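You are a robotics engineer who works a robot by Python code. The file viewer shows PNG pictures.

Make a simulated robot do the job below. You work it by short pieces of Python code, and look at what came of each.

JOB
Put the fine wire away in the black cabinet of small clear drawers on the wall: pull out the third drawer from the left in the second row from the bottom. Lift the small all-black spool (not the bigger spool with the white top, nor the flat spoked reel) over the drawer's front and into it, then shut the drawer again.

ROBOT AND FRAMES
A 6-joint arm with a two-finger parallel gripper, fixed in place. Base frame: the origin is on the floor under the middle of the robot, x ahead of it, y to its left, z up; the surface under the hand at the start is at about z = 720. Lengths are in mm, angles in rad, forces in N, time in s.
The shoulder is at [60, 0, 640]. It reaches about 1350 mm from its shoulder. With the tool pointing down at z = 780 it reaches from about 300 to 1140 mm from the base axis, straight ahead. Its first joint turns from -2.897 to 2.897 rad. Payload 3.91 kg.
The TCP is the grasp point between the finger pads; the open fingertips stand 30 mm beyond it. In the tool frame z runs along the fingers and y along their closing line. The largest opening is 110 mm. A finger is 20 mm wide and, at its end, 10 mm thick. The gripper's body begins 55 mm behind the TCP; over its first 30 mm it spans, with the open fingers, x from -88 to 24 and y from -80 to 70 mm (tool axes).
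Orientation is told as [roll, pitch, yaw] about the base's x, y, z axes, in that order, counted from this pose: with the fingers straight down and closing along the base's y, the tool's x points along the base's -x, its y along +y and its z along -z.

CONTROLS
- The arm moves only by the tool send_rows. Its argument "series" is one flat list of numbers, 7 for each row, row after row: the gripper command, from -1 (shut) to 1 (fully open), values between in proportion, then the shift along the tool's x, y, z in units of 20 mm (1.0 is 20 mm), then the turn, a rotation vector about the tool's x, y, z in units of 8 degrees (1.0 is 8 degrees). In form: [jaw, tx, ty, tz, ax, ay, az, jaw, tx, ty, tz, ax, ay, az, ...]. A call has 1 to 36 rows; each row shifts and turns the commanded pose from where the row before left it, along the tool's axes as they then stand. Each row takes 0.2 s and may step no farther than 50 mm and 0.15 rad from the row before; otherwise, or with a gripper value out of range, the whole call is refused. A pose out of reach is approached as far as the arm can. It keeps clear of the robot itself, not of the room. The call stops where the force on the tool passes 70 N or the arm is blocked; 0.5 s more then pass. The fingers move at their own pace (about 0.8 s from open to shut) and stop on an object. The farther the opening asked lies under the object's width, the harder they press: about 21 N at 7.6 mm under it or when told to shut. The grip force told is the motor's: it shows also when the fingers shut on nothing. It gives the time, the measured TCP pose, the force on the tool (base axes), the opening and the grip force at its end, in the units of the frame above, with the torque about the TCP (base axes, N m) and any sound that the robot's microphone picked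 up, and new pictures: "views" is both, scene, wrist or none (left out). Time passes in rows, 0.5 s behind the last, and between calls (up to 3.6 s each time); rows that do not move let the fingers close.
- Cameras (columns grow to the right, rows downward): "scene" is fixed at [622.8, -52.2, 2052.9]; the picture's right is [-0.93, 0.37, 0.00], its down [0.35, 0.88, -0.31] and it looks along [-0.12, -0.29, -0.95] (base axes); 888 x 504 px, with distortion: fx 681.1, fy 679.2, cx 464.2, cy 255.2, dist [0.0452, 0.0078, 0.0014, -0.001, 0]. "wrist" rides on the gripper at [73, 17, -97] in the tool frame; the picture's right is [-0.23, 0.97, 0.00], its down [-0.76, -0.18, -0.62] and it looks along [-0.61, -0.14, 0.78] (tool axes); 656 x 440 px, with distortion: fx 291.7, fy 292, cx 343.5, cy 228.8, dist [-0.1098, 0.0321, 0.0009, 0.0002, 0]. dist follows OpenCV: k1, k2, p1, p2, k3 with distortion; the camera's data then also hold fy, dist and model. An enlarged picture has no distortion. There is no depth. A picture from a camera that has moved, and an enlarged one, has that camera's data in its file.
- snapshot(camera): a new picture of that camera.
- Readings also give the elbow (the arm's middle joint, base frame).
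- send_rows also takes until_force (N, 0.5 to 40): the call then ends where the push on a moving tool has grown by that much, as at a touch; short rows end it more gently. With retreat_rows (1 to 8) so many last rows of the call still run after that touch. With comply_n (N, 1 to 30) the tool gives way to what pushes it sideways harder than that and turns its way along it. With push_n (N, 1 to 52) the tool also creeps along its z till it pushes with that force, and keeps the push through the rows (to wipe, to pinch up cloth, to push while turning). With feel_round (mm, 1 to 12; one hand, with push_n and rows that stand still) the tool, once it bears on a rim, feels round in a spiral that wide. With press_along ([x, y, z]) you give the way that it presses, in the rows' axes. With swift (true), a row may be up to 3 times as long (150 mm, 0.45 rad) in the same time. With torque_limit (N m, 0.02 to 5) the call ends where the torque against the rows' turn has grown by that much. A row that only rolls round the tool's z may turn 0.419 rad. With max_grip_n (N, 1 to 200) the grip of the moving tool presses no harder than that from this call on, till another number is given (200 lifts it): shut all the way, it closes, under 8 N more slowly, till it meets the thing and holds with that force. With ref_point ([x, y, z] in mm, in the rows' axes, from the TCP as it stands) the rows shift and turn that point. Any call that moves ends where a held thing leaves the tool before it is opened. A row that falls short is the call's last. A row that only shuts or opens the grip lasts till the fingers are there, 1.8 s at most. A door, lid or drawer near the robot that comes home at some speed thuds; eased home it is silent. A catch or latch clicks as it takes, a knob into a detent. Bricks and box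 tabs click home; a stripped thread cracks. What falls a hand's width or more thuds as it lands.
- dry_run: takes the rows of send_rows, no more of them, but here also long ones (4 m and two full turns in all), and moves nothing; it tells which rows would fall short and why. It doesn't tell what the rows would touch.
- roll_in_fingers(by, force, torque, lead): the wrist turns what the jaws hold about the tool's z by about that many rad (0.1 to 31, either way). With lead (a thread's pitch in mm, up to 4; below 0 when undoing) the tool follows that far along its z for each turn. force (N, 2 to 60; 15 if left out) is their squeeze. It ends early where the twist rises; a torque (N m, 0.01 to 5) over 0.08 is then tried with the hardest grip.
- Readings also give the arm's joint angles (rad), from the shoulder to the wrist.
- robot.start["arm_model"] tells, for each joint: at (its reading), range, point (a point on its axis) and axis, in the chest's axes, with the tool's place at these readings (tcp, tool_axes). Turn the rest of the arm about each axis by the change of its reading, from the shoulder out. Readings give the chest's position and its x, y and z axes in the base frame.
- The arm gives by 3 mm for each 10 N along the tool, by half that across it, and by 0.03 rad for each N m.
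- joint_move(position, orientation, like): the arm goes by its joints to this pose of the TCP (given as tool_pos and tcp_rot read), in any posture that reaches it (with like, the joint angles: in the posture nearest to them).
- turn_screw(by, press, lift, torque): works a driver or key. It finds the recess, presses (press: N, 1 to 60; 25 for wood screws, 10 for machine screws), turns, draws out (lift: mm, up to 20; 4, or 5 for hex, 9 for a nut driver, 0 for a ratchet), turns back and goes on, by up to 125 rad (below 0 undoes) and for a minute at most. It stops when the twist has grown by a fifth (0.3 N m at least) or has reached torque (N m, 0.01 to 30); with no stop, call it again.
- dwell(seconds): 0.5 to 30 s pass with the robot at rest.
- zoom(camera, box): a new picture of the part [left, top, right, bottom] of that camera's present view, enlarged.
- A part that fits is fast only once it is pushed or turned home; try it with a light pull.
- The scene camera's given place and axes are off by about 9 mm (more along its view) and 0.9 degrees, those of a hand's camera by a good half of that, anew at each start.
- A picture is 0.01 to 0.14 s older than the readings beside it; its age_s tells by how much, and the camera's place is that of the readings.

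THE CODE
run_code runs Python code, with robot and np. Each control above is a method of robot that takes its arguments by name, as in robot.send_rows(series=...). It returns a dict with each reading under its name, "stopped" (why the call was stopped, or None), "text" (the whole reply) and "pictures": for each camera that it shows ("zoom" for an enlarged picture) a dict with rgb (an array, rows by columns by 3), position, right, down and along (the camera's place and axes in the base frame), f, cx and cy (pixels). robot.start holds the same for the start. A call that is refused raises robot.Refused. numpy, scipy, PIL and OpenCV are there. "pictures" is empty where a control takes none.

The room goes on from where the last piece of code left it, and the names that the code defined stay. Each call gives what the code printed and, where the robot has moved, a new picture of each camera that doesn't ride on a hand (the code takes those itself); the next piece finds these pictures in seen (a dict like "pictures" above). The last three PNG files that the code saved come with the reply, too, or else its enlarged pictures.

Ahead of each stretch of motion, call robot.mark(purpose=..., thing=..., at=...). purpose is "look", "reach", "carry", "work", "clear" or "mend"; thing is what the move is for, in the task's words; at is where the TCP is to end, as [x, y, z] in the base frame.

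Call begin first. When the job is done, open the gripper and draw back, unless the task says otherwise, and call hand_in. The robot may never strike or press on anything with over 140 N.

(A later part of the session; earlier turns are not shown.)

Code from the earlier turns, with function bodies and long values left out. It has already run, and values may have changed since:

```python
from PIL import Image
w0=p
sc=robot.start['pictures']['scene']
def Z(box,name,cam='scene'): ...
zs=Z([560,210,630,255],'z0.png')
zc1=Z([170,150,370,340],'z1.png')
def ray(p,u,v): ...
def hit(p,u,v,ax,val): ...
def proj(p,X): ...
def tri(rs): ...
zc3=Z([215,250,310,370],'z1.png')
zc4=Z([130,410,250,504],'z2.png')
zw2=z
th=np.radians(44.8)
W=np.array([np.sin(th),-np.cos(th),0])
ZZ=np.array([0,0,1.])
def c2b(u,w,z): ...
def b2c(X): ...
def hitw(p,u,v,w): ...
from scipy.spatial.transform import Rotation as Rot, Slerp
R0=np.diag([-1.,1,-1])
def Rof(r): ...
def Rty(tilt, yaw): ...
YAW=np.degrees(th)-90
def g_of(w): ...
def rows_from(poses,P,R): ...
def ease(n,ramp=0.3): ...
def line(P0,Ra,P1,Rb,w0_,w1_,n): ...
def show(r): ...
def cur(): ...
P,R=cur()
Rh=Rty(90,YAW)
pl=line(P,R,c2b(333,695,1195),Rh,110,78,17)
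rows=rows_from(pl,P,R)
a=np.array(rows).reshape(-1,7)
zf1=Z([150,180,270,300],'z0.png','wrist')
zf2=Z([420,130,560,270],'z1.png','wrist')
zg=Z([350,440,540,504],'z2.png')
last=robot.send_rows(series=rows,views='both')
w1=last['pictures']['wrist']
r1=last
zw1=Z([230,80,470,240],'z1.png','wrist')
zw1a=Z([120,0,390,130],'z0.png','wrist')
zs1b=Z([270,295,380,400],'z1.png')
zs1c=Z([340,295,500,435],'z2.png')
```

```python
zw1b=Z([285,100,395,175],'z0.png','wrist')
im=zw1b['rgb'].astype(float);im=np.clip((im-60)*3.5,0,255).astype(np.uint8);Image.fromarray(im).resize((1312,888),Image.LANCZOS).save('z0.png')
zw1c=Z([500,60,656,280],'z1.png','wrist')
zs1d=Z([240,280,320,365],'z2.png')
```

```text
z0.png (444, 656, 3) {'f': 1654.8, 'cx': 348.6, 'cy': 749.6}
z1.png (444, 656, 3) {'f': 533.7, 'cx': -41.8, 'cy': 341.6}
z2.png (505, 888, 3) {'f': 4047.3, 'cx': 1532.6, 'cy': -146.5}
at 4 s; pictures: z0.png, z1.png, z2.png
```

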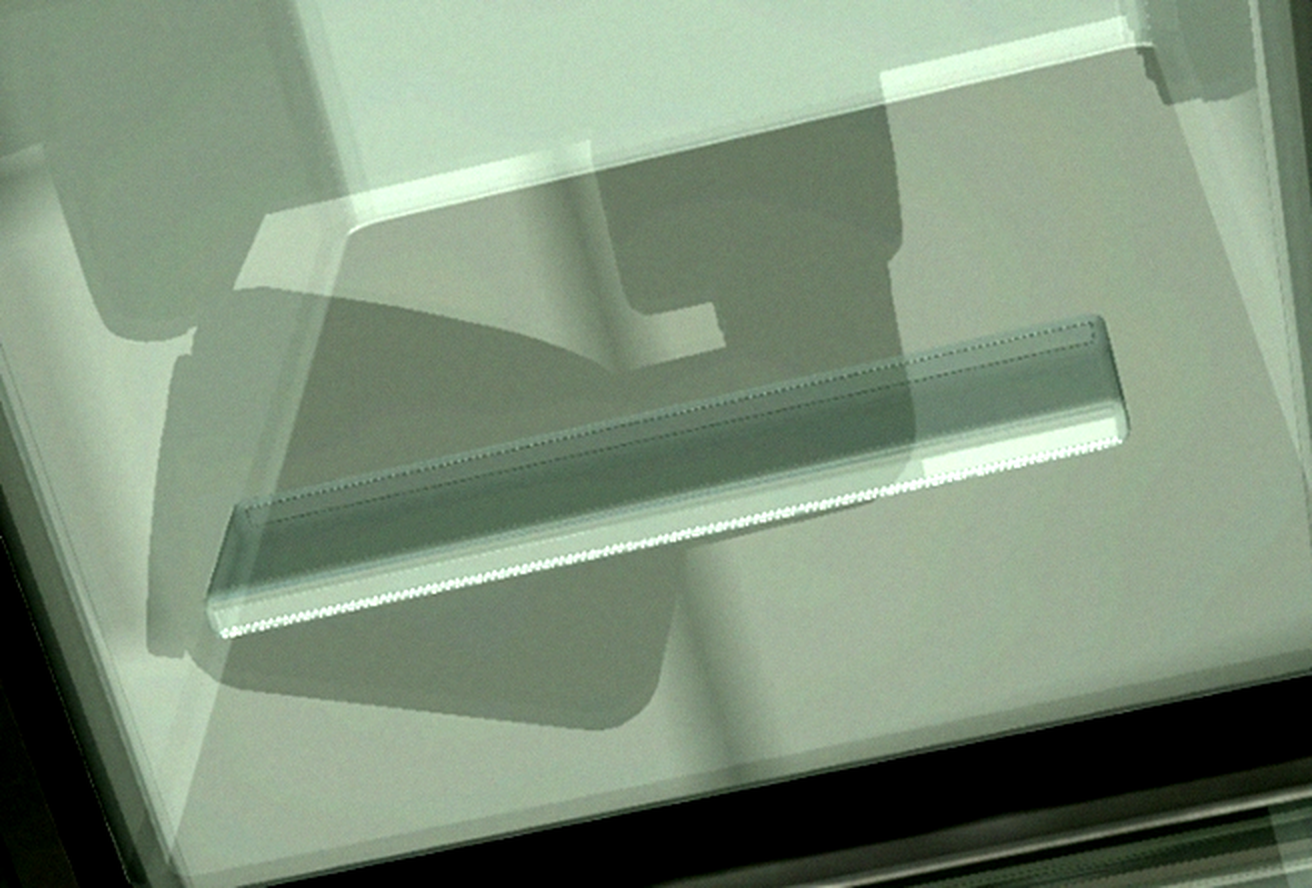

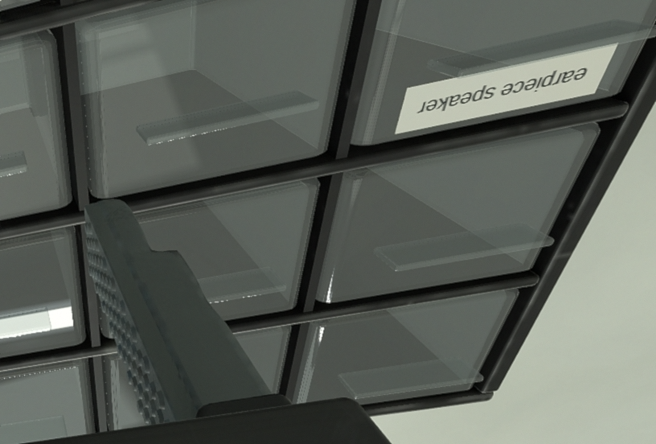

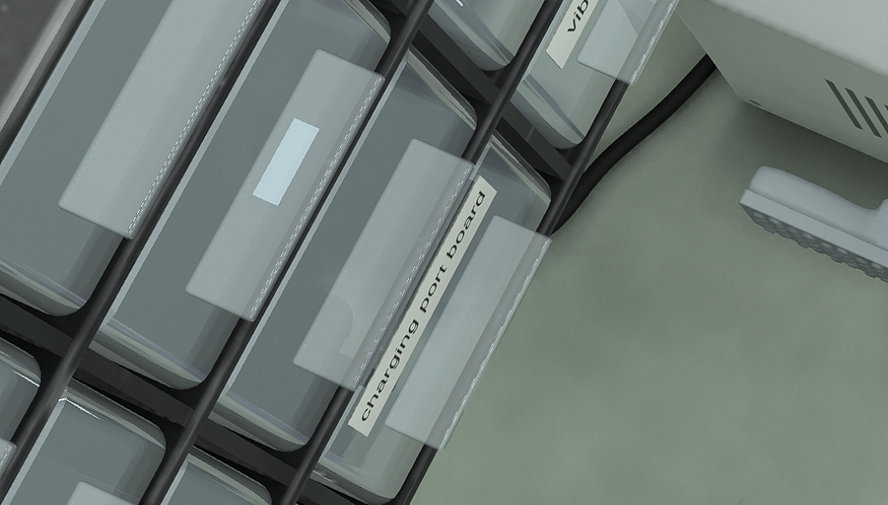

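```python
from scipy.optimize import least_squares
r0=robot.start
def h2(x,y): return ((x+.5)/2-.5,(y+.5)/2-.5)
def camM(p):
    M=np.stack([p['right'],p['down'],p['along']],1).astype(float);u_,_,v_=np.linalg.svd(M);return u_@v_
def is_scene(p): return p['position'][2]>2000
def nrm(p,u,v):
    o,d=ray(p,u,v);c=np.linalg.solve(np.stack([p['right'],p['down'],p['along']],1),d);return c[:2]/c[2]
def corr(p,x):
    k=x[:6] if is_scene(p) else x[6:12]
    M=camM(p);return np.array(p['position'])+M@k[:3],M@Rot.from_rotvec(k[3:]).as_matrix()
def fix(p):
    o,M=corr(p,cal);q=dict(p);q.update(position=o,right=M[:,0],down=M[:,1],along=M[:,2]);return q
pts={
'cTR':[(zs1d,480,176),(zw1a,386,213)],'cBR':[(zs1d,497,191),(zw1a,364,147),(zw2,45,292)],
'cTL':[(zs1d,347,424),(zw1a,614,153)],'cBL':[(zs1d,365,437),(zw1a,604,80)],
'vTL':[(zc3,588,163),(zw1a,280,242)],'vBL':[(zc3,600,175),(zw1a,251,179)],'vBR':[(zc3,687,11),(zw1a,48,236)],'vTR':[(zc1,569,264),(zw1a,84,293)],
'eTR':[(zc4,453,163),(zw1c,395,134)],'eBR':[(zc4,480,166),(zw1c,407,88)],'eTL':[(zc4,304,438),(zw1c,596,92)],'eBL':[(zc4,333,439),(zw1c,618,43)],
'g1':[(zg,135,124),(w0,*h2(497,337))],'g2':[(zg,378,330),(w0,*h2(585,242))],'g3':[(zg,0,291),(w0,*h2(562,390))],
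'reel':[(zs1c,628,180),(w0,*h2(273,102))],
'tabR':[(zs1d,474,163),(zw1b,*h2(220,638))],'tabL':[(zs1d,354,388),(zw1b,*h2(1130,440))],
}
known=[(zf1,390,55,r0,1,-1),(zf1,448,160,r0,-1,-1),(zf2,176,71,r0,1,1),(zf2,177,183,r0,-1,1),
(zw1,68,304,r1,1,-1),(zw1,105,381,r1,-1,-1),(zw1,490,215,r1,1,1),(zs1b,469,92,r1,-1,-1),(zs1b,328,365,r1,-1,1)]
def solve():
    global cal,PT
    names=list(pts)
    X0=np.concatenate([tri([ray(*o) for o in pts[n]])[0] for n in names])
    ob={n:[(o[0],nrm(*o)) for o in pts[n]] for n in names}
    kn=[(k[0],nrm(*k[:3]),*k[3:]) for k in known]
    def sig(p): return np.hypot(1.2/p['f'],0.0003 if is_scene(p) else 0.003)
    def res(x):
        r=[x[:3]/[5,5,9],x[3:6]/0.01,x[6:9]/3.5,x[9:12]/0.006,[(x[12]-10)/1,(x[13]-30)/0.7]]
        for i,n in enumerate(names):
            X=x[14+3*i:17+3*i]
            for p,m in ob[n]:
                o,M=corr(p,x);c=M.T@(X-o);r.append((c[:2]/c[2]-m)/sig(p))
        for p,m,rr,sx,sy in kn:
            X=np.array(rr['tool_pos'])+Rof(rr)@np.array([sx*x[12],sy*rr['width']/2,x[13]])
            o,M=corr(p,x);c=M.T@(X-o);r.append((c[:2]/c[2]-m)/(sig(p)*(2.5 if is_scene(p) else 1)))
        return np.concatenate(r)
    s=least_squares(res,np.r_[np.zeros(12),10,30,X0],x_scale='jac',loss='soft_l1')
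    cal=s.x[:14];print('cal',cal,'rms',np.sqrt(np.mean(s.fun**2)),'max',np.abs(s.fun).max())
    sd=np.sqrt(np.diag(np.linalg.inv(s.jac.T@s.jac)))
    PT={n:s.x[14+3*i:17+3*i] for i,n in enumerate(names)}
    for i,n in enumerate(names): print(n,PT[n],b2c(PT[n]),sd[14+3*i:17+3*i])
solve()
print(Rof(r1).T@(w1['position']-np.array(r1['tool_pos'])),Rof(r0).T@(w0['position']-np.array(r0['tool_pos'])))
print([b2c(Rof(r1)[:,i]) for i in range(3)])
```

```text
cal [ -6.364  -0.541 -10.505   0.007  -0.005  -0.      5.924  -0.843   0.931
  -0.005  -0.006  -0.008   9.61   29.236] rms 0.5470836426146762 max 2.1406451124743193
cTR [ 777.286 -354.4   1147.789] [ 301.817  799.174 1147.789] [0.894 1.347 0.766]
cBR [ 777.215 -354.58  1131.991] [ 301.64   799.252 1131.991] [0.911 1.388 0.77 ]
cTL [ 822.503 -309.835 1147.996] [ 365.304  799.414 1147.996] [1.119 1.209 0.753]
cBL [ 822.737 -309.83  1132.357] [ 365.473  799.575 1132.357] [1.151 1.245 0.748]
vTL [ 754.426 -377.348 1147.997] [ 269.426  799.349 1147.997] [0.829 1.467 0.772]
vBL [ 754.114 -377.477 1132.096] [ 269.114  799.221 1132.096] [0.848 1.511 0.76 ]
vBR [ 709.073 -422.208 1131.991] [ 205.635  799.224 1131.991] [0.763 1.745 0.8  ]
vTR [ 709.429 -421.996 1147.62 ] [ 206.037  799.324 1147.62 ] [0.827 1.801 0.834]
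eTR [ 913.796 -218.991 1220.928] [ 494.094  799.281 1220.928] [1.616 1.205 1.008]
eBR [ 913.685 -219.234 1204.895] [ 493.844  799.376 1204.895] [1.633 1.208 0.939]
eTL [ 958.723 -174.468 1220.514] [ 557.345  799.347 1220.514] [1.935 1.401 1.01 ]
eBL [ 958.784 -174.34  1205.237] [ 557.479  799.299 1205.237] [1.958 1.396 0.942]
g1 [ 751.316 -197.486  732.635] [393.956 669.534 732.635] [2.924 2.734 9.134]
g2 [688.075 -87.296 734.671] [426.726 546.784 734.671] [ 2.802  2.28  10.148]
g3 [ 822.789 -156.819  730.696] [473.327 691.04  730.696] [3.339 2.609 8.351]
reel [ 526.991 -289.487  724.99 ] [169.955 576.747 724.99 ] [2.415 3.124 7.168]
tabR [ 769.551 -340.715 1198.935] [ 305.972  784.013 1198.935] [0.838 1.174 0.805]
tabL [ 808.247 -302.369 1198.891] [ 360.449  784.07  1198.891] [1.005 1.09  0.793]
[ 73.378  17.056 -98.25 ] [ 72.992  17.5   -95.854]
[array([ 0.001, -0.005, -1.   ]), array([ 1.   , -0.002,  0.001]), array([ 0.002,  1.   , -0.005])]
at 4 s; pictures: none, as the robot has not moved
```

```python
def tray(p,u,v,r):
    o,d=ray(fix(p),u,v);R=Rof(r);return R.T@(o-np.array(r['tool_pos'])),R.T@d
def thit(p,u,v,r,ax,val):
    o,d=tray(p,u,v,r);return o+d*(val-o[ax])/d[ax]
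print('copper r0',[(z_,thit(zg,152,470,r0,2,z_),thit(zg,335,470,r0,2,z_),thit(zg,240,352,r0,2,z_)) for z_ in (-100,-130,-160)])
for x_ in (-100,-120,-140):
    print(x_,[thit(zs1c,*uv,r1,0,x_) for uv in [(435,33),(632,72),(583,272),(384,222)]])
for x_ in (-40,-60,-88):
    print('dark',x_,[thit(zs1c,*uv,r1,0,x_) for uv in [(305,215),(398,256),(355,342),(262,298)]])
print('body',[thit(zs1c,*uv,r1,0,-15) for uv in [(347,118),(208,411),(345,470),(375,410)]])
f=fix(zs)
for z_ in (720,723,726,730):
    b=hit(f,398,283,2,z_)
    o,d=ray(f,421,241);X,e=tri([(o,d),(b,ZZ)])
    print(b,X,e,np.linalg.norm(hit(f,338,241,2,X[2])-hit(f,504,241,2,X[2])))
f=fix(sc)
t=hitw(fix(zc1),482,45,799);print('cab top',t,b2c(hit(f,161,115,2,t[2])))
f=fix(zw1)
print('drawer front',[hitw(f,*uv,799.3) for uv in [(105,58),(178,272),(472,215),(300,250)]], hitw(fix(zw1a),500,228,799.3))
f=fix(zw1b)
print('rear top',[b2c(hit(f,*h2(*uv),2,1225)) for uv in [(350,232),(1150,45)]], b2c(tri([ray(f,*h2(350,232)),(c2b(291,800,1225),W)])[0]))
```

```text
copper r0 [(-100, array([-103.808,  -75.983, -100.   ]), array([ -61.589,  -59.211, -100.   ]), array([ -73.982,  -94.042, -100.   ])), (-130, array([-100.162,  -75.548, -130.   ]), array([ -59.442,  -59.37 , -130.   ]), array([ -71.395,  -92.965, -130.   ])), (-160, array([ -96.516,  -75.112, -160.   ]), array([ -57.296,  -59.53 , -160.   ]), array([ -68.808,  -91.888, -160.   ]))]
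-100 [array([-100.   ,  -77.638,  -84.956]), array([-100.   ,  -90.839, -148.026]), array([-100.   ,  -26.309, -159.126]), array([-100.   ,  -15.958,  -95.712])]
-120 [array([-120.   ,  -73.53 ,  -88.458]), array([-120.   ,  -86.387, -149.881]), array([-120.   ,  -23.543, -160.691]), array([-120.   ,  -13.462,  -98.933])]
-140 [array([-140.   ,  -69.423,  -91.961]), array([-140.   ,  -81.935, -151.736]), array([-140.   ,  -20.776, -162.256]), array([-140.   ,  -10.966, -102.155])]
dark -40 [array([-40.   , -15.026, -60.518]), array([-40.   , -14.911, -95.227]), array([-40.   ,  16.677, -94.154]), array([-40.   ,  15.843, -59.381])]
dark -60 [array([-60.   , -12.734, -64.358]), array([-60.   , -12.621, -98.226]), array([-60.   ,  18.202, -97.179]), array([-60.   ,  17.387, -63.249])]
dark -88 [array([-88.   ,  -9.525, -69.734]), array([ -88.   ,   -9.416, -102.425]), array([ -88.   ,   20.336, -101.414]), array([-88.   ,  19.55 , -68.663])]
body [array([-15.   , -54.779, -54.444]), array([-15.   ,  55.535, -54.41 ]), array([ -15.   ,   54.698, -105.482]), array([ -15.   ,   32.735, -106.352])]
[ 207.209 -413.013  720.   ] [ 207.101 -412.887  742.917] [np.float64(0.16644725622785625), np.float64(0.16644725622788828)] 30.565572001018744
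[ 208.153 -412.207  723.   ] [ 208.045 -412.081  745.866] [np.float64(0.16607546075399482), np.float64(0.16607546075403068)] 30.497297271934652
[ 209.097 -411.401  726.   ] [ 208.989 -411.275  748.815] [np.float64(0.16570366528008806), np.float64(0.16570366528015462)] 30.42902254285059
[ 210.355 -410.326  730.   ] [ 210.248 -410.2    752.747] [np.float64(0.16520793798167205), np.float64(0.16520793798163477)] 30.337989570738383
cab top [ 184.856  799.    1374.486] [ 183.321  957.335 1374.486]
drawer front [array([ 292.02 ,  799.3  , 1161.182]), array([ 290.203,  799.3  , 1221.404]), array([ 376.547,  799.3  , 1222.472]), array([ 327.063,  799.3  , 1222.371])] [ 331.356  799.3   1158.416]
rear top [array([ 290.947,  948.61 , 1225.   ]), array([ 374.449,  948.397, 1225.   ])] [ 290.981  948.526 1224.988]
at 4 s; pictures: none, as the robot has not moved
```

```python
P,R=cur()
Pg=c2b(333.2,766,1197)
robot.mark(purpose='reach',thing='pull tab of the third drawer from the left in the second row from the bottom',at=Pg.tolist())
pl=line(P,R,Pg,R,78,68,7)+[(Pg,R,-1.0)]
last=robot.send_rows(series=rows_from(pl,P,R),views='wrist');show(last);r2=last
zs2=Z([240,280,340,380],'z0.png')
zw2b=Z([230,120,470,280],'z1.png','wrist')
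```

```text
t 7.4 stopped None | tcp [776.4, -306.0, 1197.1] cab [ 335.293  764.207 1197.1  ] rot [0.431, -1.565, -1.216] F [0.0, 1.6, -0.5] Fcab [ 1.127 -1.135 -0.5  ] M [0.09, -0.1, 0.5] w 55.4 ff 20.2 q [0.278, -0.009, 0.0, 1.721, -1.813, 0.527, 1.857]
z0.png (505, 888, 3) {'f': 3439.3, 'cx': 1318.8, 'cy': -124.5}
z1.png (444, 656, 3) {'f': 770.6, 'cx': 309.5, 'cy': 301.7}
at 7 s; pictures: scene, z0.png, z1.png
```

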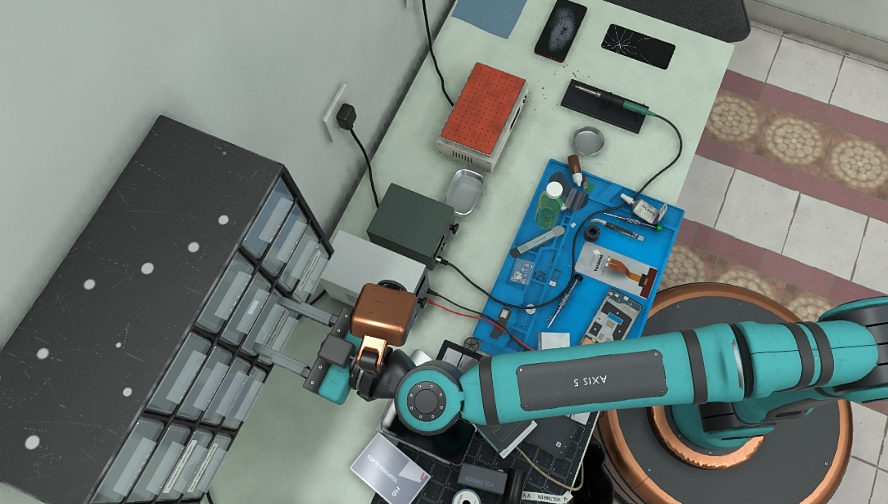

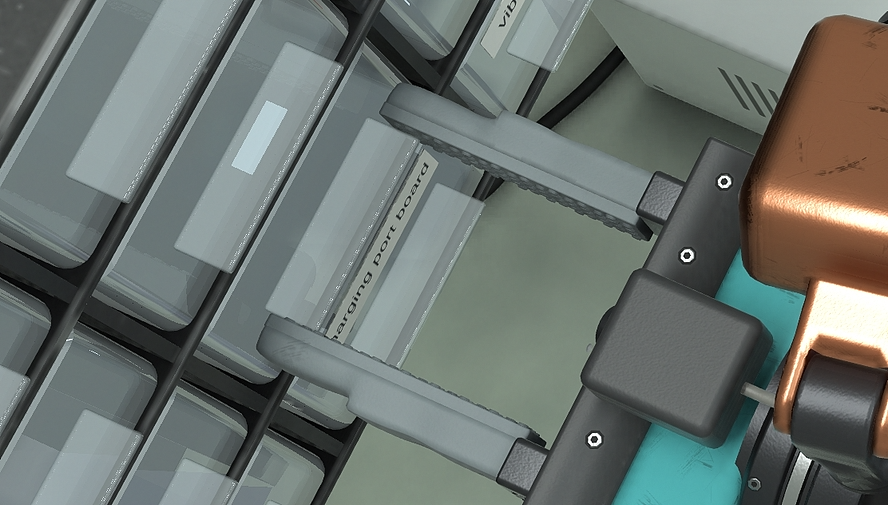

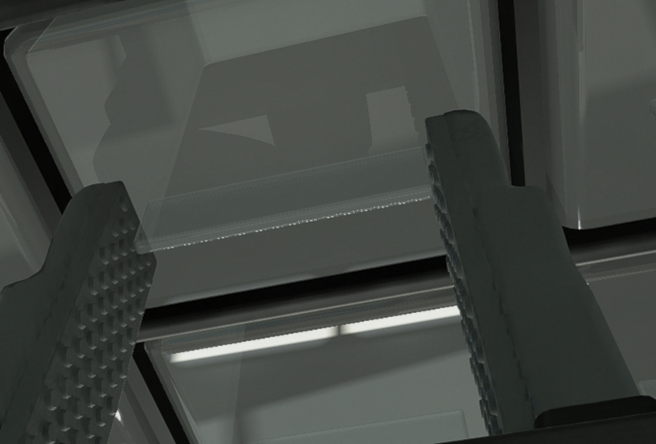

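```python
P,R=cur()
Pe=P-100*W
robot.mark(purpose='work',thing='pull out the third drawer from the left in the second row from the bottom',at=Pe.tolist())
pl=line(P,Rh,Pe,Rh,0,0,12)
last=robot.send_rows(series=rows_from(pl,P,Rh),until_force=12,views='wrist');show(last);r3=last
zs3=Z([230,270,400,420],'z0.png')
w3=last['pictures']['wrist'];Image.fromarray(w3['rgb']).resize((1312,880),Image.LANCZOS).save('w1.png')
```

```text
t 12.1 stopped None | tcp [705.1, -236.0, 1197.2] cab [ 334.025  664.296 1197.2  ] rot [0.676, -1.568, -1.46] F [1.3, 0.0, 1.7] Fcab [0.922 0.916 1.7  ] M [-0.01, -0.06, 0.22] w 55.4 ff 20.9 q [0.18, -0.148, 0.0, 1.864, -1.773, 0.621, 1.824]
z0.png (505, 888, 3) {'f': 2292.3, 'cx': 943.0, 'cy': -49.2}
at 12 s; pictures: scene, z0.png, w1.png
```

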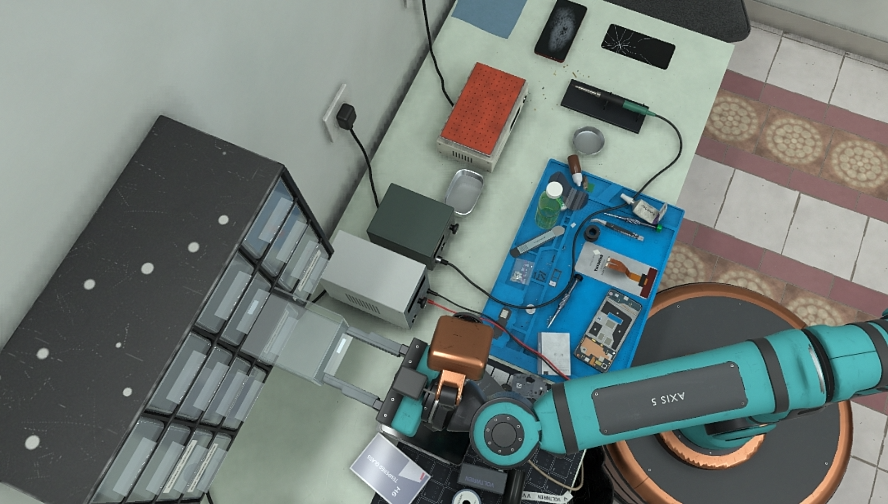

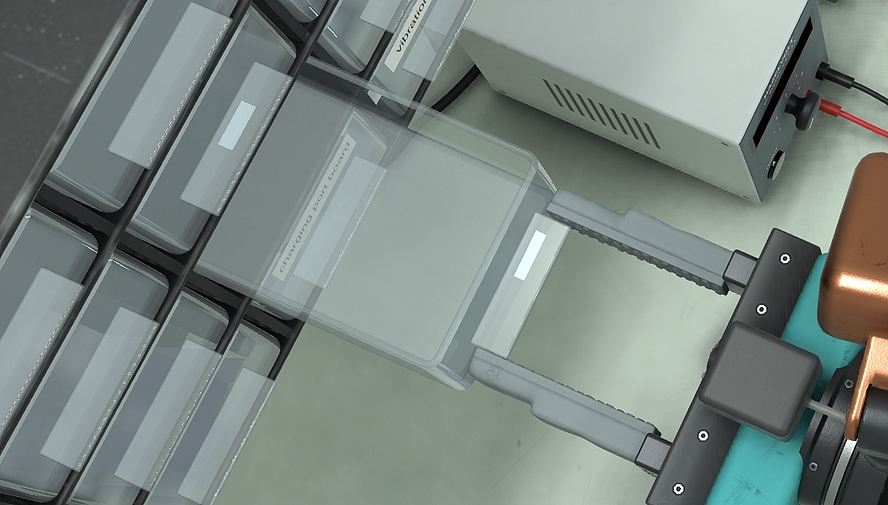

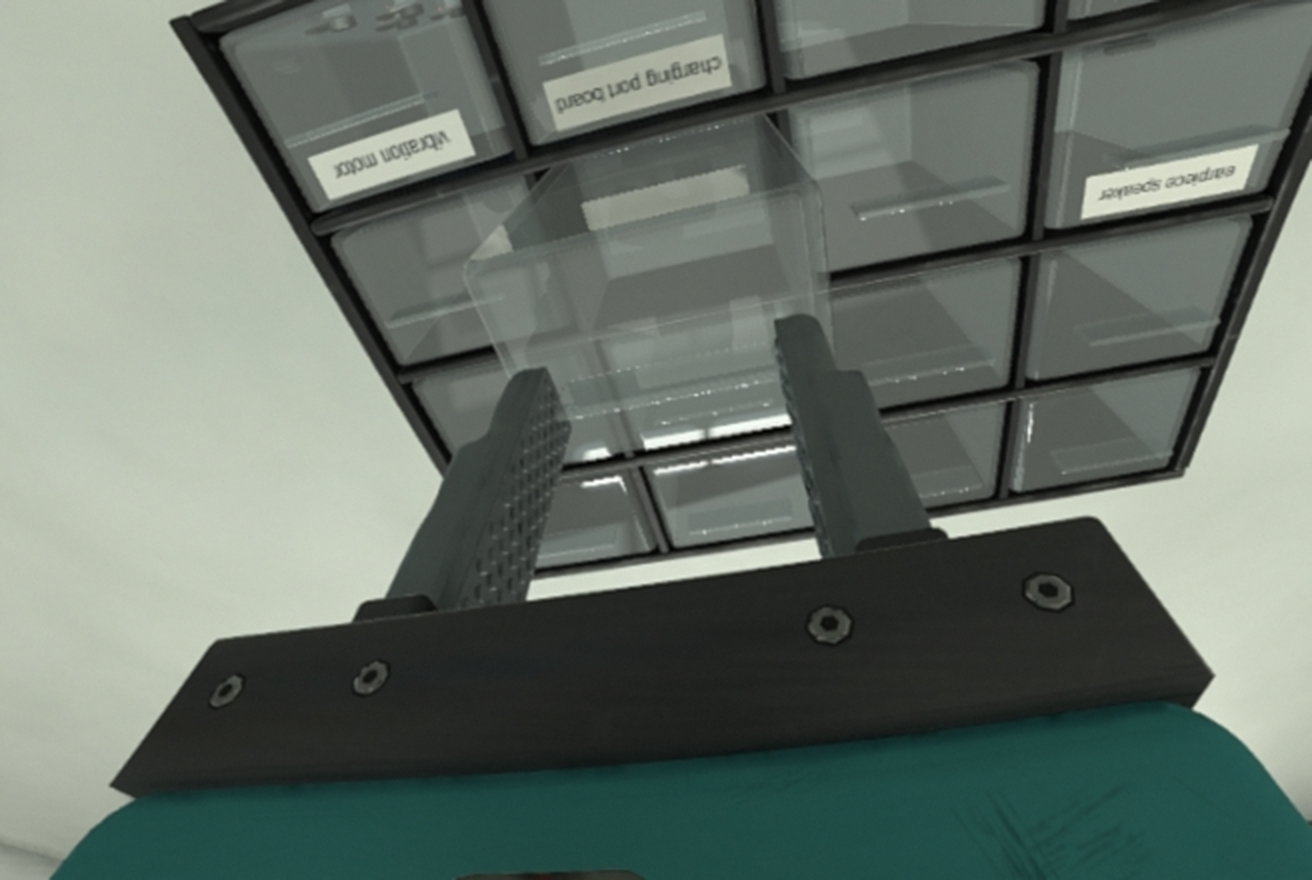

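```python
def bez(C,s):
    C=[np.array(c,float) for c in C]
    while len(C)>1: C=[a+(b-a)*s for a,b in zip(C[:-1],C[1:])]
    return C[0]
def sm(x): x=np.clip(x,0,1);return 0.5*x+0.5*x*x*(3-2*x)
def curve(C,Ra,Rb,wa,wb,n,r_rng=(0,1),g_rng=(0,1),ramp=0.3):
    ss=np.linspace(0,1,400);Q=np.array([bez(C,s) for s in ss]);L=np.r_[0,np.cumsum(np.linalg.norm(np.diff(Q,axis=0),axis=1))]
    sl=Slerp([0,1],Rot.from_matrix([Ra,Rb]));out=[]
    for e in ease(n,ramp):
        s=np.interp(e*L[-1],L,ss)
        out.append((bez(C,s),sl(sm((e-r_rng[0])/(r_rng[1]-r_rng[0]))).as_matrix(),g_of(wa+(wb-wa)*sm((e-g_rng[0])/(g_rng[1]-g_rng[0])))))
    return out
def chk(rows):
    a=np.array(rows).reshape(-1,7);m=np.linalg.norm(a[:,1:4],axis=1).max()*20,np.linalg.norm(a[:,4:],axis=1).max()*np.radians(8)
    t=robot.dry_run(series=rows)['text'];print(len(a),m,t);return t.startswith('every row') and m[0]<50 and m[1]<0.15
TILT=33;HS=-95
Rs=Rty(TILT,HS);hd=np.array([np.cos(np.radians(HS)),np.sin(np.radians(HS)),0])
Sb=np.array([208,-412,723.])
Pgr=Sb+4*hd+13.5*ZZ-30*Rs[:,2]
Phov=Pgr+55*ZZ-20*hd
P,R=cur()
Pb=P-28*W
pl1=[(P,R,g_of(68))]+line(P,R,Pb,R,68,68,3)
def sweep(Pb,R): return curve([Pb,Pb-90*W,Phov+150*ZZ-45*hd,Phov],R,Rs,68,46,22,r_rng=(0.02,0.95),g_rng=(0.2,0.8))
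ok=chk(rows_from(pl1+sweep(Pb,R)+line(Phov,Rs,Pgr,Rs,46,46,4),P,R))
print(Pgr,Phov)
if ok:
    robot.mark(purpose='clear',thing='pull tab of the open drawer',at=Pb.tolist())
    last=robot.send_rows(series=rows_from(pl1,P,R));show(last)
    P,R=cur()
    robot.mark(purpose='reach',thing='small all-black spool',at=Pgr.tolist())
    last=robot.send_rows(series=rows_from(sweep(P,R),P,R),views='wrist');show(last);r4=last
    w4=last['pictures']['wrist'];Image.fromarray(w4['rgb']).resize((1312,880),Image.LANCZOS).save('w1.png')
    zs4=Z([540,190,660,280],'z0.png')
    zs4d=Z([230,280,370,400],'z1.png')
```

```text
30 (np.float64(38.39634170719853), np.float64(0.10111056799635927)) every row is in reach
[ 209.075 -399.708  761.66 ] [ 210.819 -379.784  816.66 ]
t 13.7 stopped None | tcp [685.9, -214.9, 1197.1] cab [ 335.269  635.795 1197.1  ] rot [0.465, -1.566, -1.251] F [0.2, 0.4, -0.5] Fcab [ 0.424 -0.143 -0.5  ] M [0.04, 0.01, 0.01] w 67.7 ff 0.1 q [0.147, -0.187, 0.0, 1.899, -1.754, 0.653, 1.805]
t 18.7 stopped None | tcp [209.4, -380.9, 815.5] cab [-119.811  417.826  815.5  ] rot [0.005, -0.575, -1.664] F [-0.5, 0.1, 0.5] Fcab [-0.284 -0.423  0.5  ] M [0.02, 0.02, -0.02] w 47.6 ff 0.1 q [1.038, -0.408, 0.0, 2.464, -0.531, 0.668, 0.974]
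z0.png (505, 888, 3) {'f': 3809.4, 'cx': -314.0, 'cy': 365.4}
z1.png (505, 888, 3) {'f': 2866.1, 'cx': 1130.9, 'cy': -103.8}
at 19 s; pictures: scene, w1.png, z0.png, z1.png
```

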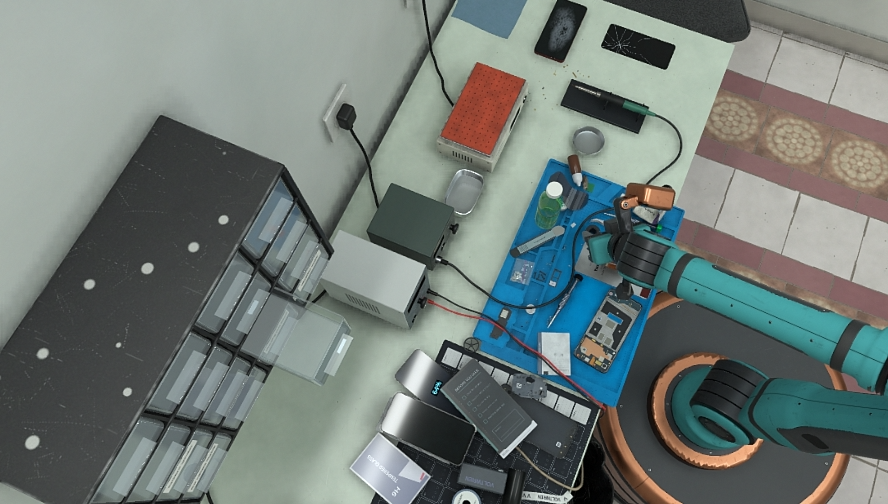

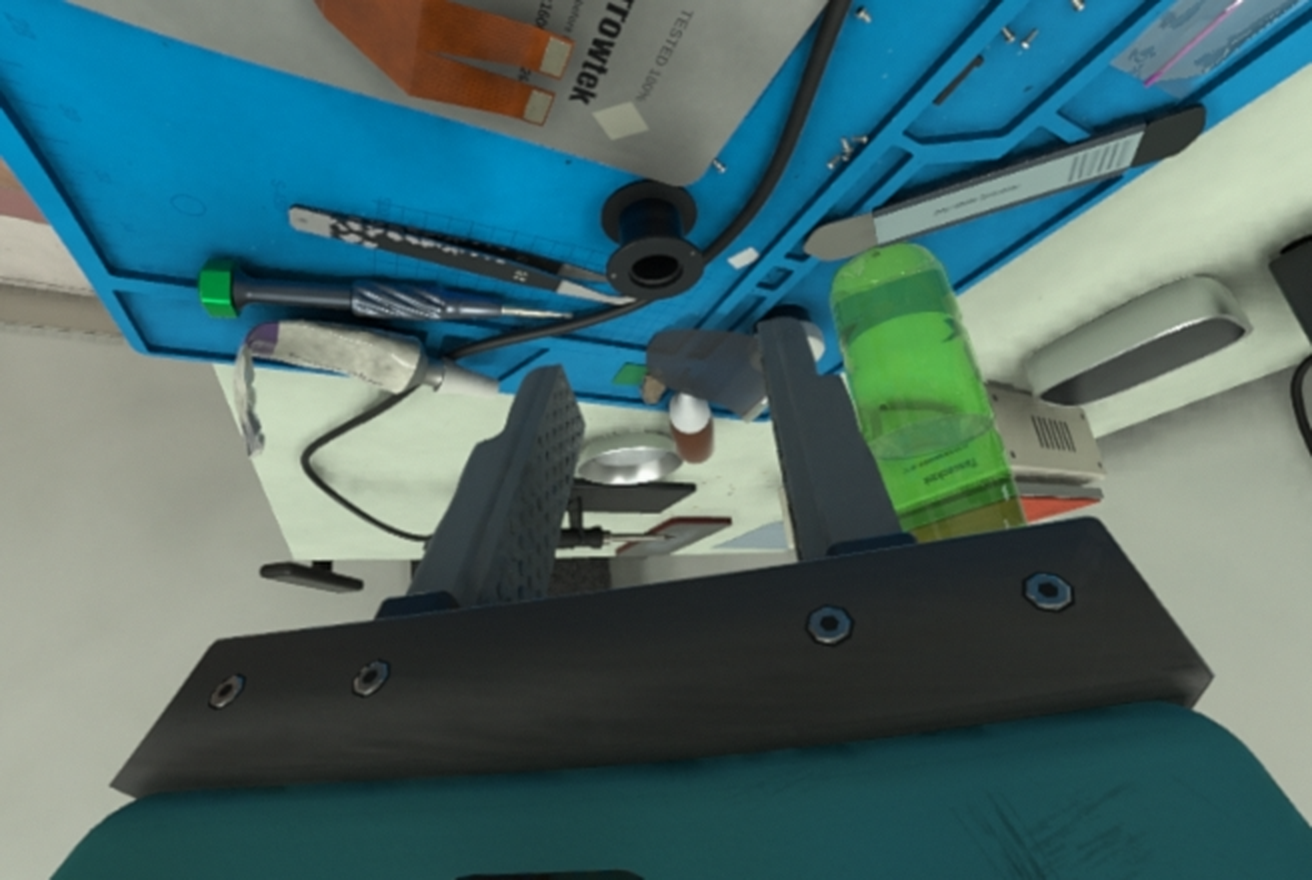

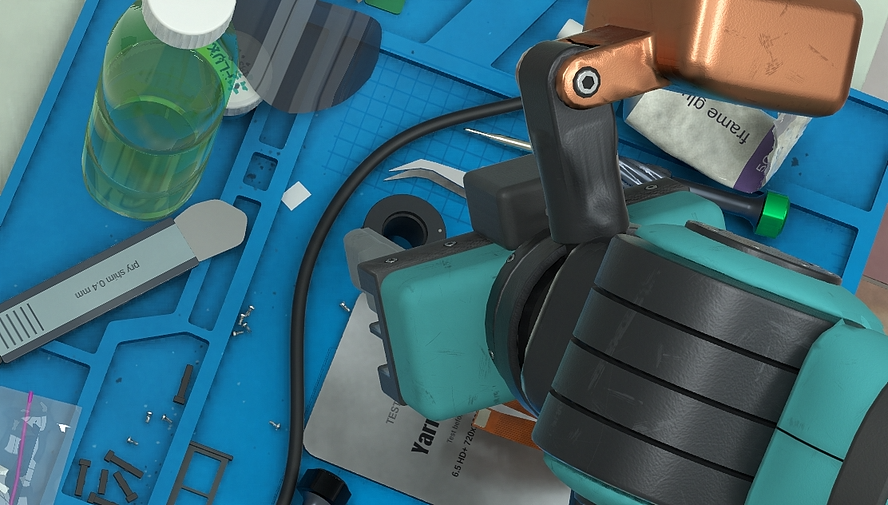

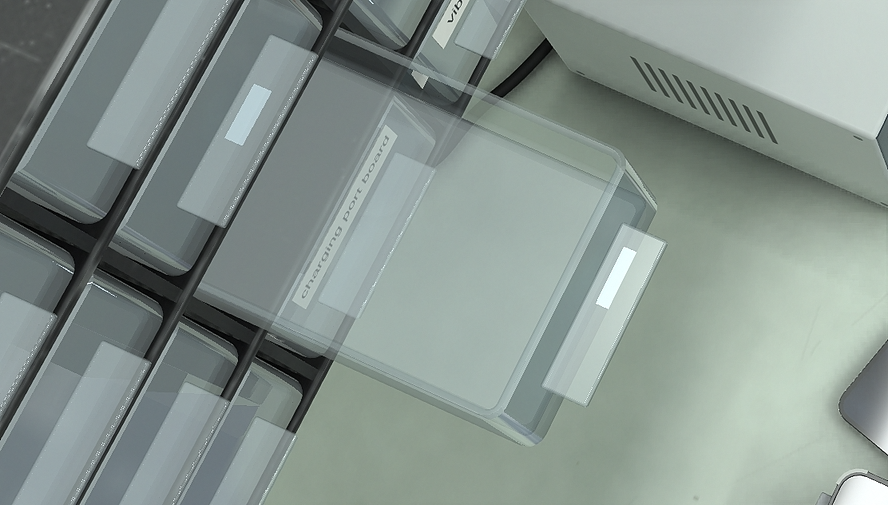

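```python
zw4=Z([250,40,410,165],'z0.png','wrist')
Image.fromarray(zw4['rgb']).resize((1312,888),Image.LANCZOS).save('z0.png')
```

```text
z0.png (444, 656, 3) {'f': 955.2, 'cx': 375.3, 'cy': 653.7}
at 19 s; pictures: z0.png
```

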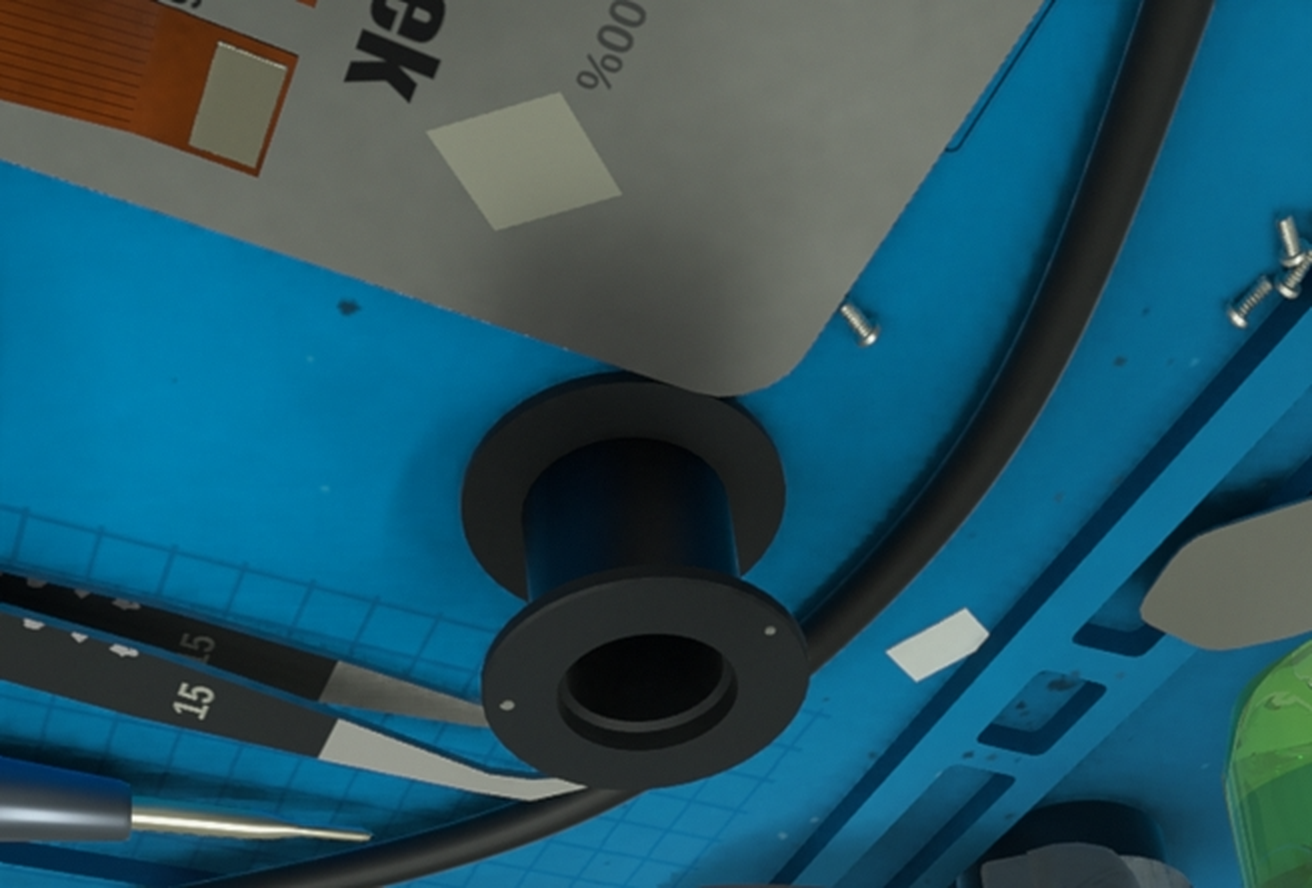

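```python
pts.update({
'd1':[(zs,490.5,237.5),(zw4,*h2(506,706))],'d2':[(zs,364.5,284),(zw4,*h2(770,631))],
'spot':[(zs,535,399),(zw4,*h2(348,307))],
'q1':[(zs,420,459),(zw4,*h2(622,194))],'q2':[(zs,473,441),(zw4,*h2(497,231))],'q3':[(zs,503,485),(zw4,*h2(426,131))],
'p1':[(zs,233,164),(zw4,*h2(886,653))],'p2':[(zs,195,197),(zw4,*h2(966,608))],'p3':[(zs,209,138),(zw4,*h2(918,682))],
'sd':[(zs,539,34),(zw4,*h2(372,837))],'tw1':[(zs,573,129),(zw4,*h2(319,757))],'tw2':[(zs,561,162),(zw4,*h2(338,720))],
})
solve()
St=(PT['d1']+PT['d2'])/2
print(St, hit(fix(zs),421,241,2,St[2]),hit(fix(zw4),*h2(648,692),2,St[2]))
print('bottle',hit(fix(zs4),140,165,2,722),tri([ray(fix(sc),554,188),(hit(fix(zs4),140,165,2,722),ZZ)]))
print('cable',hit(fix(zs),238,283,2,725),hit(fix(zs),270,225,2,725))
f=fix(zs4d)
print('tab',[b2c(hit(f,*uv,2,1199)) for uv in [(623,224),(667,242),(585,406),(542,387)]])
print('rim',[b2c(hit(f,*uv,2,1222.5)) for uv in [(628,153),(497,420),(335,28),(192,292)]])
```

```text
cal [ -5.798   1.14  -15.613   0.01   -0.005  -0.002   5.814  -0.184   0.399
  -0.001  -0.005  -0.008   9.644  29.078] rms 0.4858713722060486 max 2.136233579589695
cTR [ 777.638 -355.24  1147.443] [ 301.474  800.018 1147.443] [0.909 1.327 0.68 ]
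cBR [ 777.574 -355.467 1131.472] [ 301.27   800.134 1131.472] [0.926 1.364 0.638]
cTL [ 823.024 -310.268 1147.626] [ 365.368  800.088 1147.626] [1.127 1.25  0.67 ]
cBL [ 823.249 -310.296 1131.872] [ 365.509  800.267 1131.872] [1.159 1.275 0.622]
vTL [ 754.682 -378.4   1147.656] [ 268.867  800.276 1147.656] [0.843 1.405 0.687]
vBL [ 754.351 -378.58  1131.635] [ 268.505  800.171 1131.635] [0.856 1.439 0.635]
vBR [ 709.079 -423.74  1131.52 ] [ 204.56   800.315 1131.52 ] [0.73  1.563 0.667]
vTR [ 709.439 -423.462 1147.278] [ 205.011  800.372 1147.278] [0.843 1.658 0.758]
eTR [ 914.66  -218.578 1220.899] [ 494.998  799.597 1220.899] [1.52  1.224 1.009]
eBR [ 914.522 -218.848 1204.786] [ 494.71   799.691 1204.786] [1.555 1.229 0.933]
eTL [ 959.677 -173.745 1220.476] [ 558.532  799.506 1220.476] [1.821 1.36  1.008]
eBL [ 959.714 -173.641 1205.113] [ 558.632  799.458 1205.113] [1.86  1.367 0.939]
g1 [ 750.45  -198.51   730.388] [392.621 669.649 730.388] [2.343 2.44  9.273]
g2 [686.699 -87.807 733.134] [425.389 546.177 733.134] [2.082 1.928 9.743]
g3 [ 822.199 -157.513  728.338] [472.419 691.116 728.338] [2.878 2.392 8.071]
reel [ 525.008 -291.713  721.383] [166.979 576.929 721.383] [1.235 2.345 6.322]
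tabR [ 769.895 -341.335 1198.939] [ 305.779  784.695 1198.939] [0.852 1.186 0.796]
tabL [ 808.725 -302.665 1198.867] [ 360.579  784.618 1198.867] [0.999 1.142 0.79 ]
d1 [ 192.57  -410.637  745.768] [-152.707  427.067  745.768] [0.775 1.806 1.843]
d2 [ 217.981 -410.933  745.745] [-134.885  445.183  745.745] [0.64  1.789 1.806]
spot [ 191.27  -384.518  723.454] [-135.225  407.618  723.454] [0.98  1.97  2.604]
q1 [ 216.768 -381.149  725.743] [-114.758  423.195  725.743] [0.743 1.913 2.518]
q2 [ 206.209 -380.742  725.543] [-121.964  415.465  725.543] [0.85  1.949 2.592]
q3 [ 204.721 -370.873  725.446] [-116.066  407.414  725.446] [0.932 1.987 2.852]
p1 [ 223.766 -448.207  723.101] [-157.044  475.707  723.101] [0.7   1.919 1.902]
p2 [ 233.247 -444.793  723.009] [-147.911  479.966  723.009] [0.648 1.893 1.867]
p3 [ 225.919 -454.596  723.275] [-160.018  481.758  723.275] [0.688 1.917 1.852]
sd [ 160.347 -449.597  727.142] [-203.024  432.007  727.142] [0.914 1.9   1.906]
tw1 [ 164.114 -428.769  730.799] [-185.675  419.882  730.799] [0.925 1.864 1.945]
tw2 [ 169.206 -423.442  731.295] [-178.308  419.69   731.295] [0.912 1.866 1.973]
[ 205.276 -410.785  745.756] [ 204.822 -414.753  745.756] [ 205.102 -414.369  745.756]
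bottle [ 278.958 -483.236  722.   ] (array([ 279.476, -483.653,  883.093]), [np.float64(0.6652684981535806), np.float64(0.665268498153402)])
cable [ 233.532 -425.524  725.   ] [ 223.112 -433.875  725.   ]
tab [array([ 306.298,  699.885, 1199.   ]), array([ 305.911,  684.934, 1199.   ]), array([ 360.772,  685.151, 1199.   ]), array([ 360.876,  699.693, 1199.   ])]
rim [array([ 289.097,  702.381, 1222.5  ]), array([ 376.16 ,  701.374, 1222.5  ]), array([ 289.938,  802.547, 1222.5  ]), array([ 378.877,  802.261, 1222.5  ])]
at 19 s; pictures: none, as the robot has not moved
```

```python
Sb=np.array([205,-414.5,723.2])
Pgr=Sb+4.5*hd+13*ZZ-30*Rs[:,2]
P,R=cur()
pl=line(P,R,Pgr,R,46,43,6)
robot.mark(purpose='reach',thing='small all-black spool',at=Pgr.tolist())
last=robot.send_rows(series=rows_from(pl+[(Pgr,R,g_of(43)),(Pgr,R,-1.0)],P,R),views='wrist');show(last);r5=last
print(Pgr)
zw5=Z([240,120,440,270],'z0.png','wrist')
Image.fromarray(zw5['rgb']).resize((1312,888),Image.LANCZOS).save('z0.png')
```

```text
t 21.2 stopped None | tcp [206.4, -402.6, 762.5] cab [-137.23  431.11  762.5 ] rot [0.001, -0.577, -1.661] F [-0.3, -0.6, 0.5] Fcab [-0.636  0.214  0.5  ] M [0.0, -0.04, -0.01] w 29.4 ff 21.1 q [1.079, -0.319, 0.0, 2.513, -0.623, 0.536, 1.056]
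['mean force: [-0.24, 0.01, 0.24]']
[ 206.032 -402.706  761.36 ]
z0.png (444, 656, 3) {'f': 841.5, 'cx': 338.7, 'cy': 323.2}
at 21 s; pictures: scene, z0.png
```

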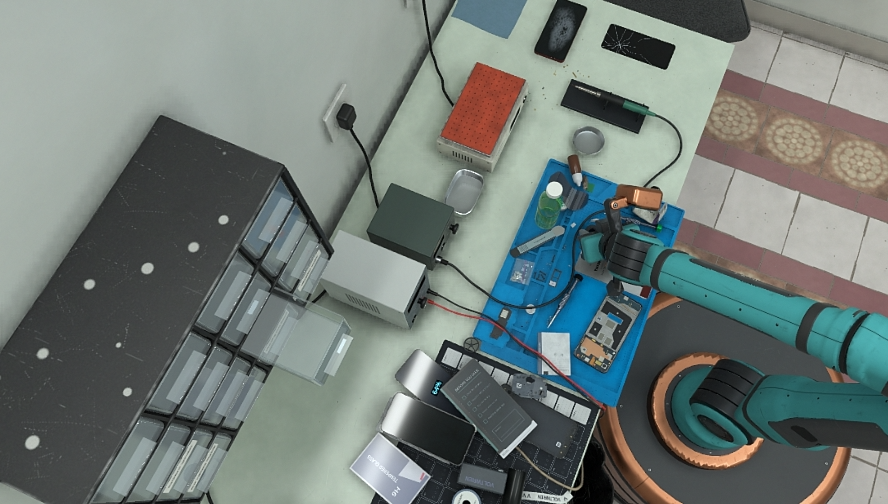

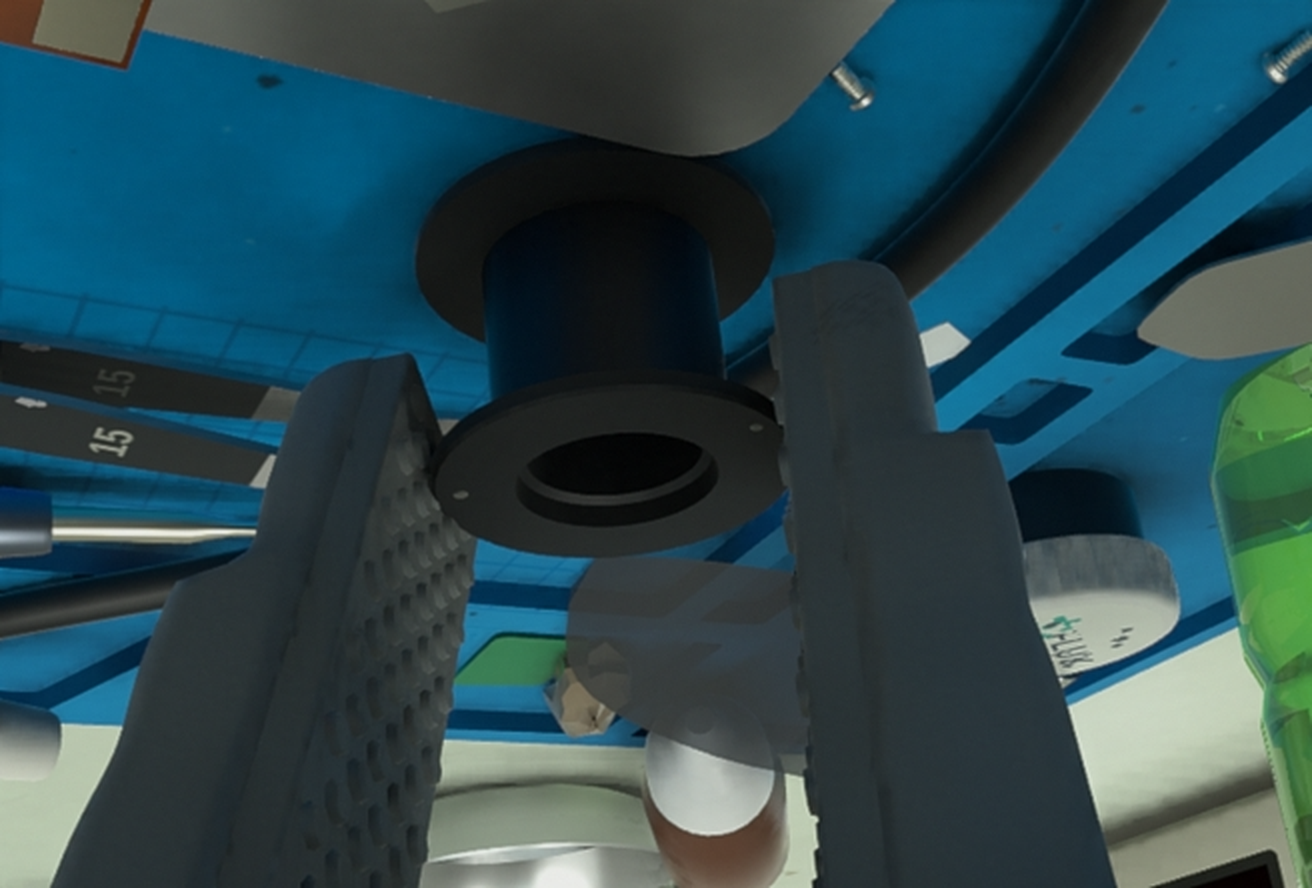

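```python
P,R=cur()
Rd=Rty(TILT,YAW)
Ph=c2b(333.4,735,1272);Pd=c2b(333.4,736,1200)
pl=curve([P,P+380*ZZ,c2b(300,400,1250),c2b(333.4,620,1340),c2b(333.4,735,1335),Ph],R,Rd,0,0,28,r_rng=(0.12,0.85),ramp=0.3)
for p,r,g in pl: print(p,b2c(p))
rows=rows_from(pl,P,R)
over=[b2c(p) for p,r,g in pl if b2c(p)[1]>645 and b2c(p)[1]<715]
ok=chk(rows) and all(o[2]>1280 for o in over)
if ok:
    robot.mark(purpose='carry',thing='small all-black spool, over the drawer\'s front and into it',at=Pd.tolist())
    last=robot.send_rows(series=rows,views='wrist');show(last);r6=last
    w6=last['pictures']['wrist'];Image.fromarray(w6['rgb']).resize((1312,880),Image.LANCZOS).save('w1.png')
    zw6=Z([240,120,440,270],'z0.png','wrist')
    Image.fromarray(zw6['rgb']).resize((1312,888),Image.LANCZOS).save('z0.png')
    zs6=Z([180,240,400,420],'z1.png')
```

```text
[ 206.412 -402.586  766.445] [-137.211  431.108  766.445]
[ 206.598 -402.376  778.132] [-136.932  431.09   778.132]
[ 207.384 -401.495  797.124] [-135.753  431.019  797.124]
[ 209.433 -399.246  822.645] [-132.715  430.866  822.645]
[ 213.532 -394.866  853.546] [-126.72   430.647  853.546]
[ 220.436 -387.744  888.315] [-116.803  430.459  888.315]
[ 230.661 -377.642  925.187] [-102.429  430.495  925.187]
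[ 244.309 -364.828  962.354] [-83.715 431.02  962.354]
[ 261.004 -350.046  998.199] [-61.453 432.295 998.199]
[ 280.359 -334.006 1032.117] [ -36.418  434.551 1032.117]
[ 302.169 -317.231 1064.138] [  -9.122  438.017 1064.138]
[ 326.259 -300.218 1094.349] [  19.96   442.919 1094.349]
[ 352.489 -283.435 1122.862] [  50.398  449.493 1122.862]
[ 380.752 -267.348 1149.787] [  81.788  457.993 1149.787]
[ 410.97  -252.429 1175.221] [ 113.742  468.7   1175.221]
[ 443.078 -239.188 1199.225] [ 145.855  481.929 1199.225]
[ 477.007 -228.192 1221.81 ] [ 177.679  498.034 1221.81 ]
[ 512.658 -220.084 1242.911] [ 208.688  517.401 1242.911]
[ 549.853 -215.601 1262.347] [ 238.24   540.43  1262.347]
[ 588.289 -215.556 1279.765] [ 265.544  567.481 1279.765]
[ 626.902 -220.668 1294.351] [ 289.341  598.317 1294.351]
[ 663.611 -230.926 1304.882] [ 308.161  631.461 1304.882]
[ 696.346 -245.212 1310.198] [ 321.322  664.665 1310.198]
[ 723.283 -261.319 1309.196] [ 329.086  695.074 1309.196]
[ 742.556 -275.862 1300.899] [ 332.514  718.974 1300.899]
[ 752.129 -284.336 1287.15 ] [ 333.336  731.733 1287.15 ]
[ 754.344 -286.476 1275.937] [ 333.399  734.812 1275.937]
[ 754.477 -286.609 1272.   ] [ 333.4  735.  1272. ]
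28 (np.float64(42.22163504743715), np.float64(0.06804221526497159)) every row is in reach
t 27.3 stopped None | tcp [755.0, -286.0, 1272.4] cab [ 334.201  734.936 1272.4  ] rot [0.001, -0.581, -0.79] F [-0.6, 0.1, -1.3] Fcab [-0.355 -0.494 -1.3  ] M [0.0, -0.03, -0.03] w 29.4 ff 20.9 q [0.323, 0.168, 0.0, 1.056, -0.251, 1.389, 0.445]
z0.png (444, 656, 3) {'f': 841.5, 'cx': 338.7, 'cy': 323.2}
z1.png (505, 888, 3) {'f': 1911.6, 'cx': 928.8, 'cy': 42.7}
at 27 s; pictures: scene, w1.png, z0.png, z1.png
```

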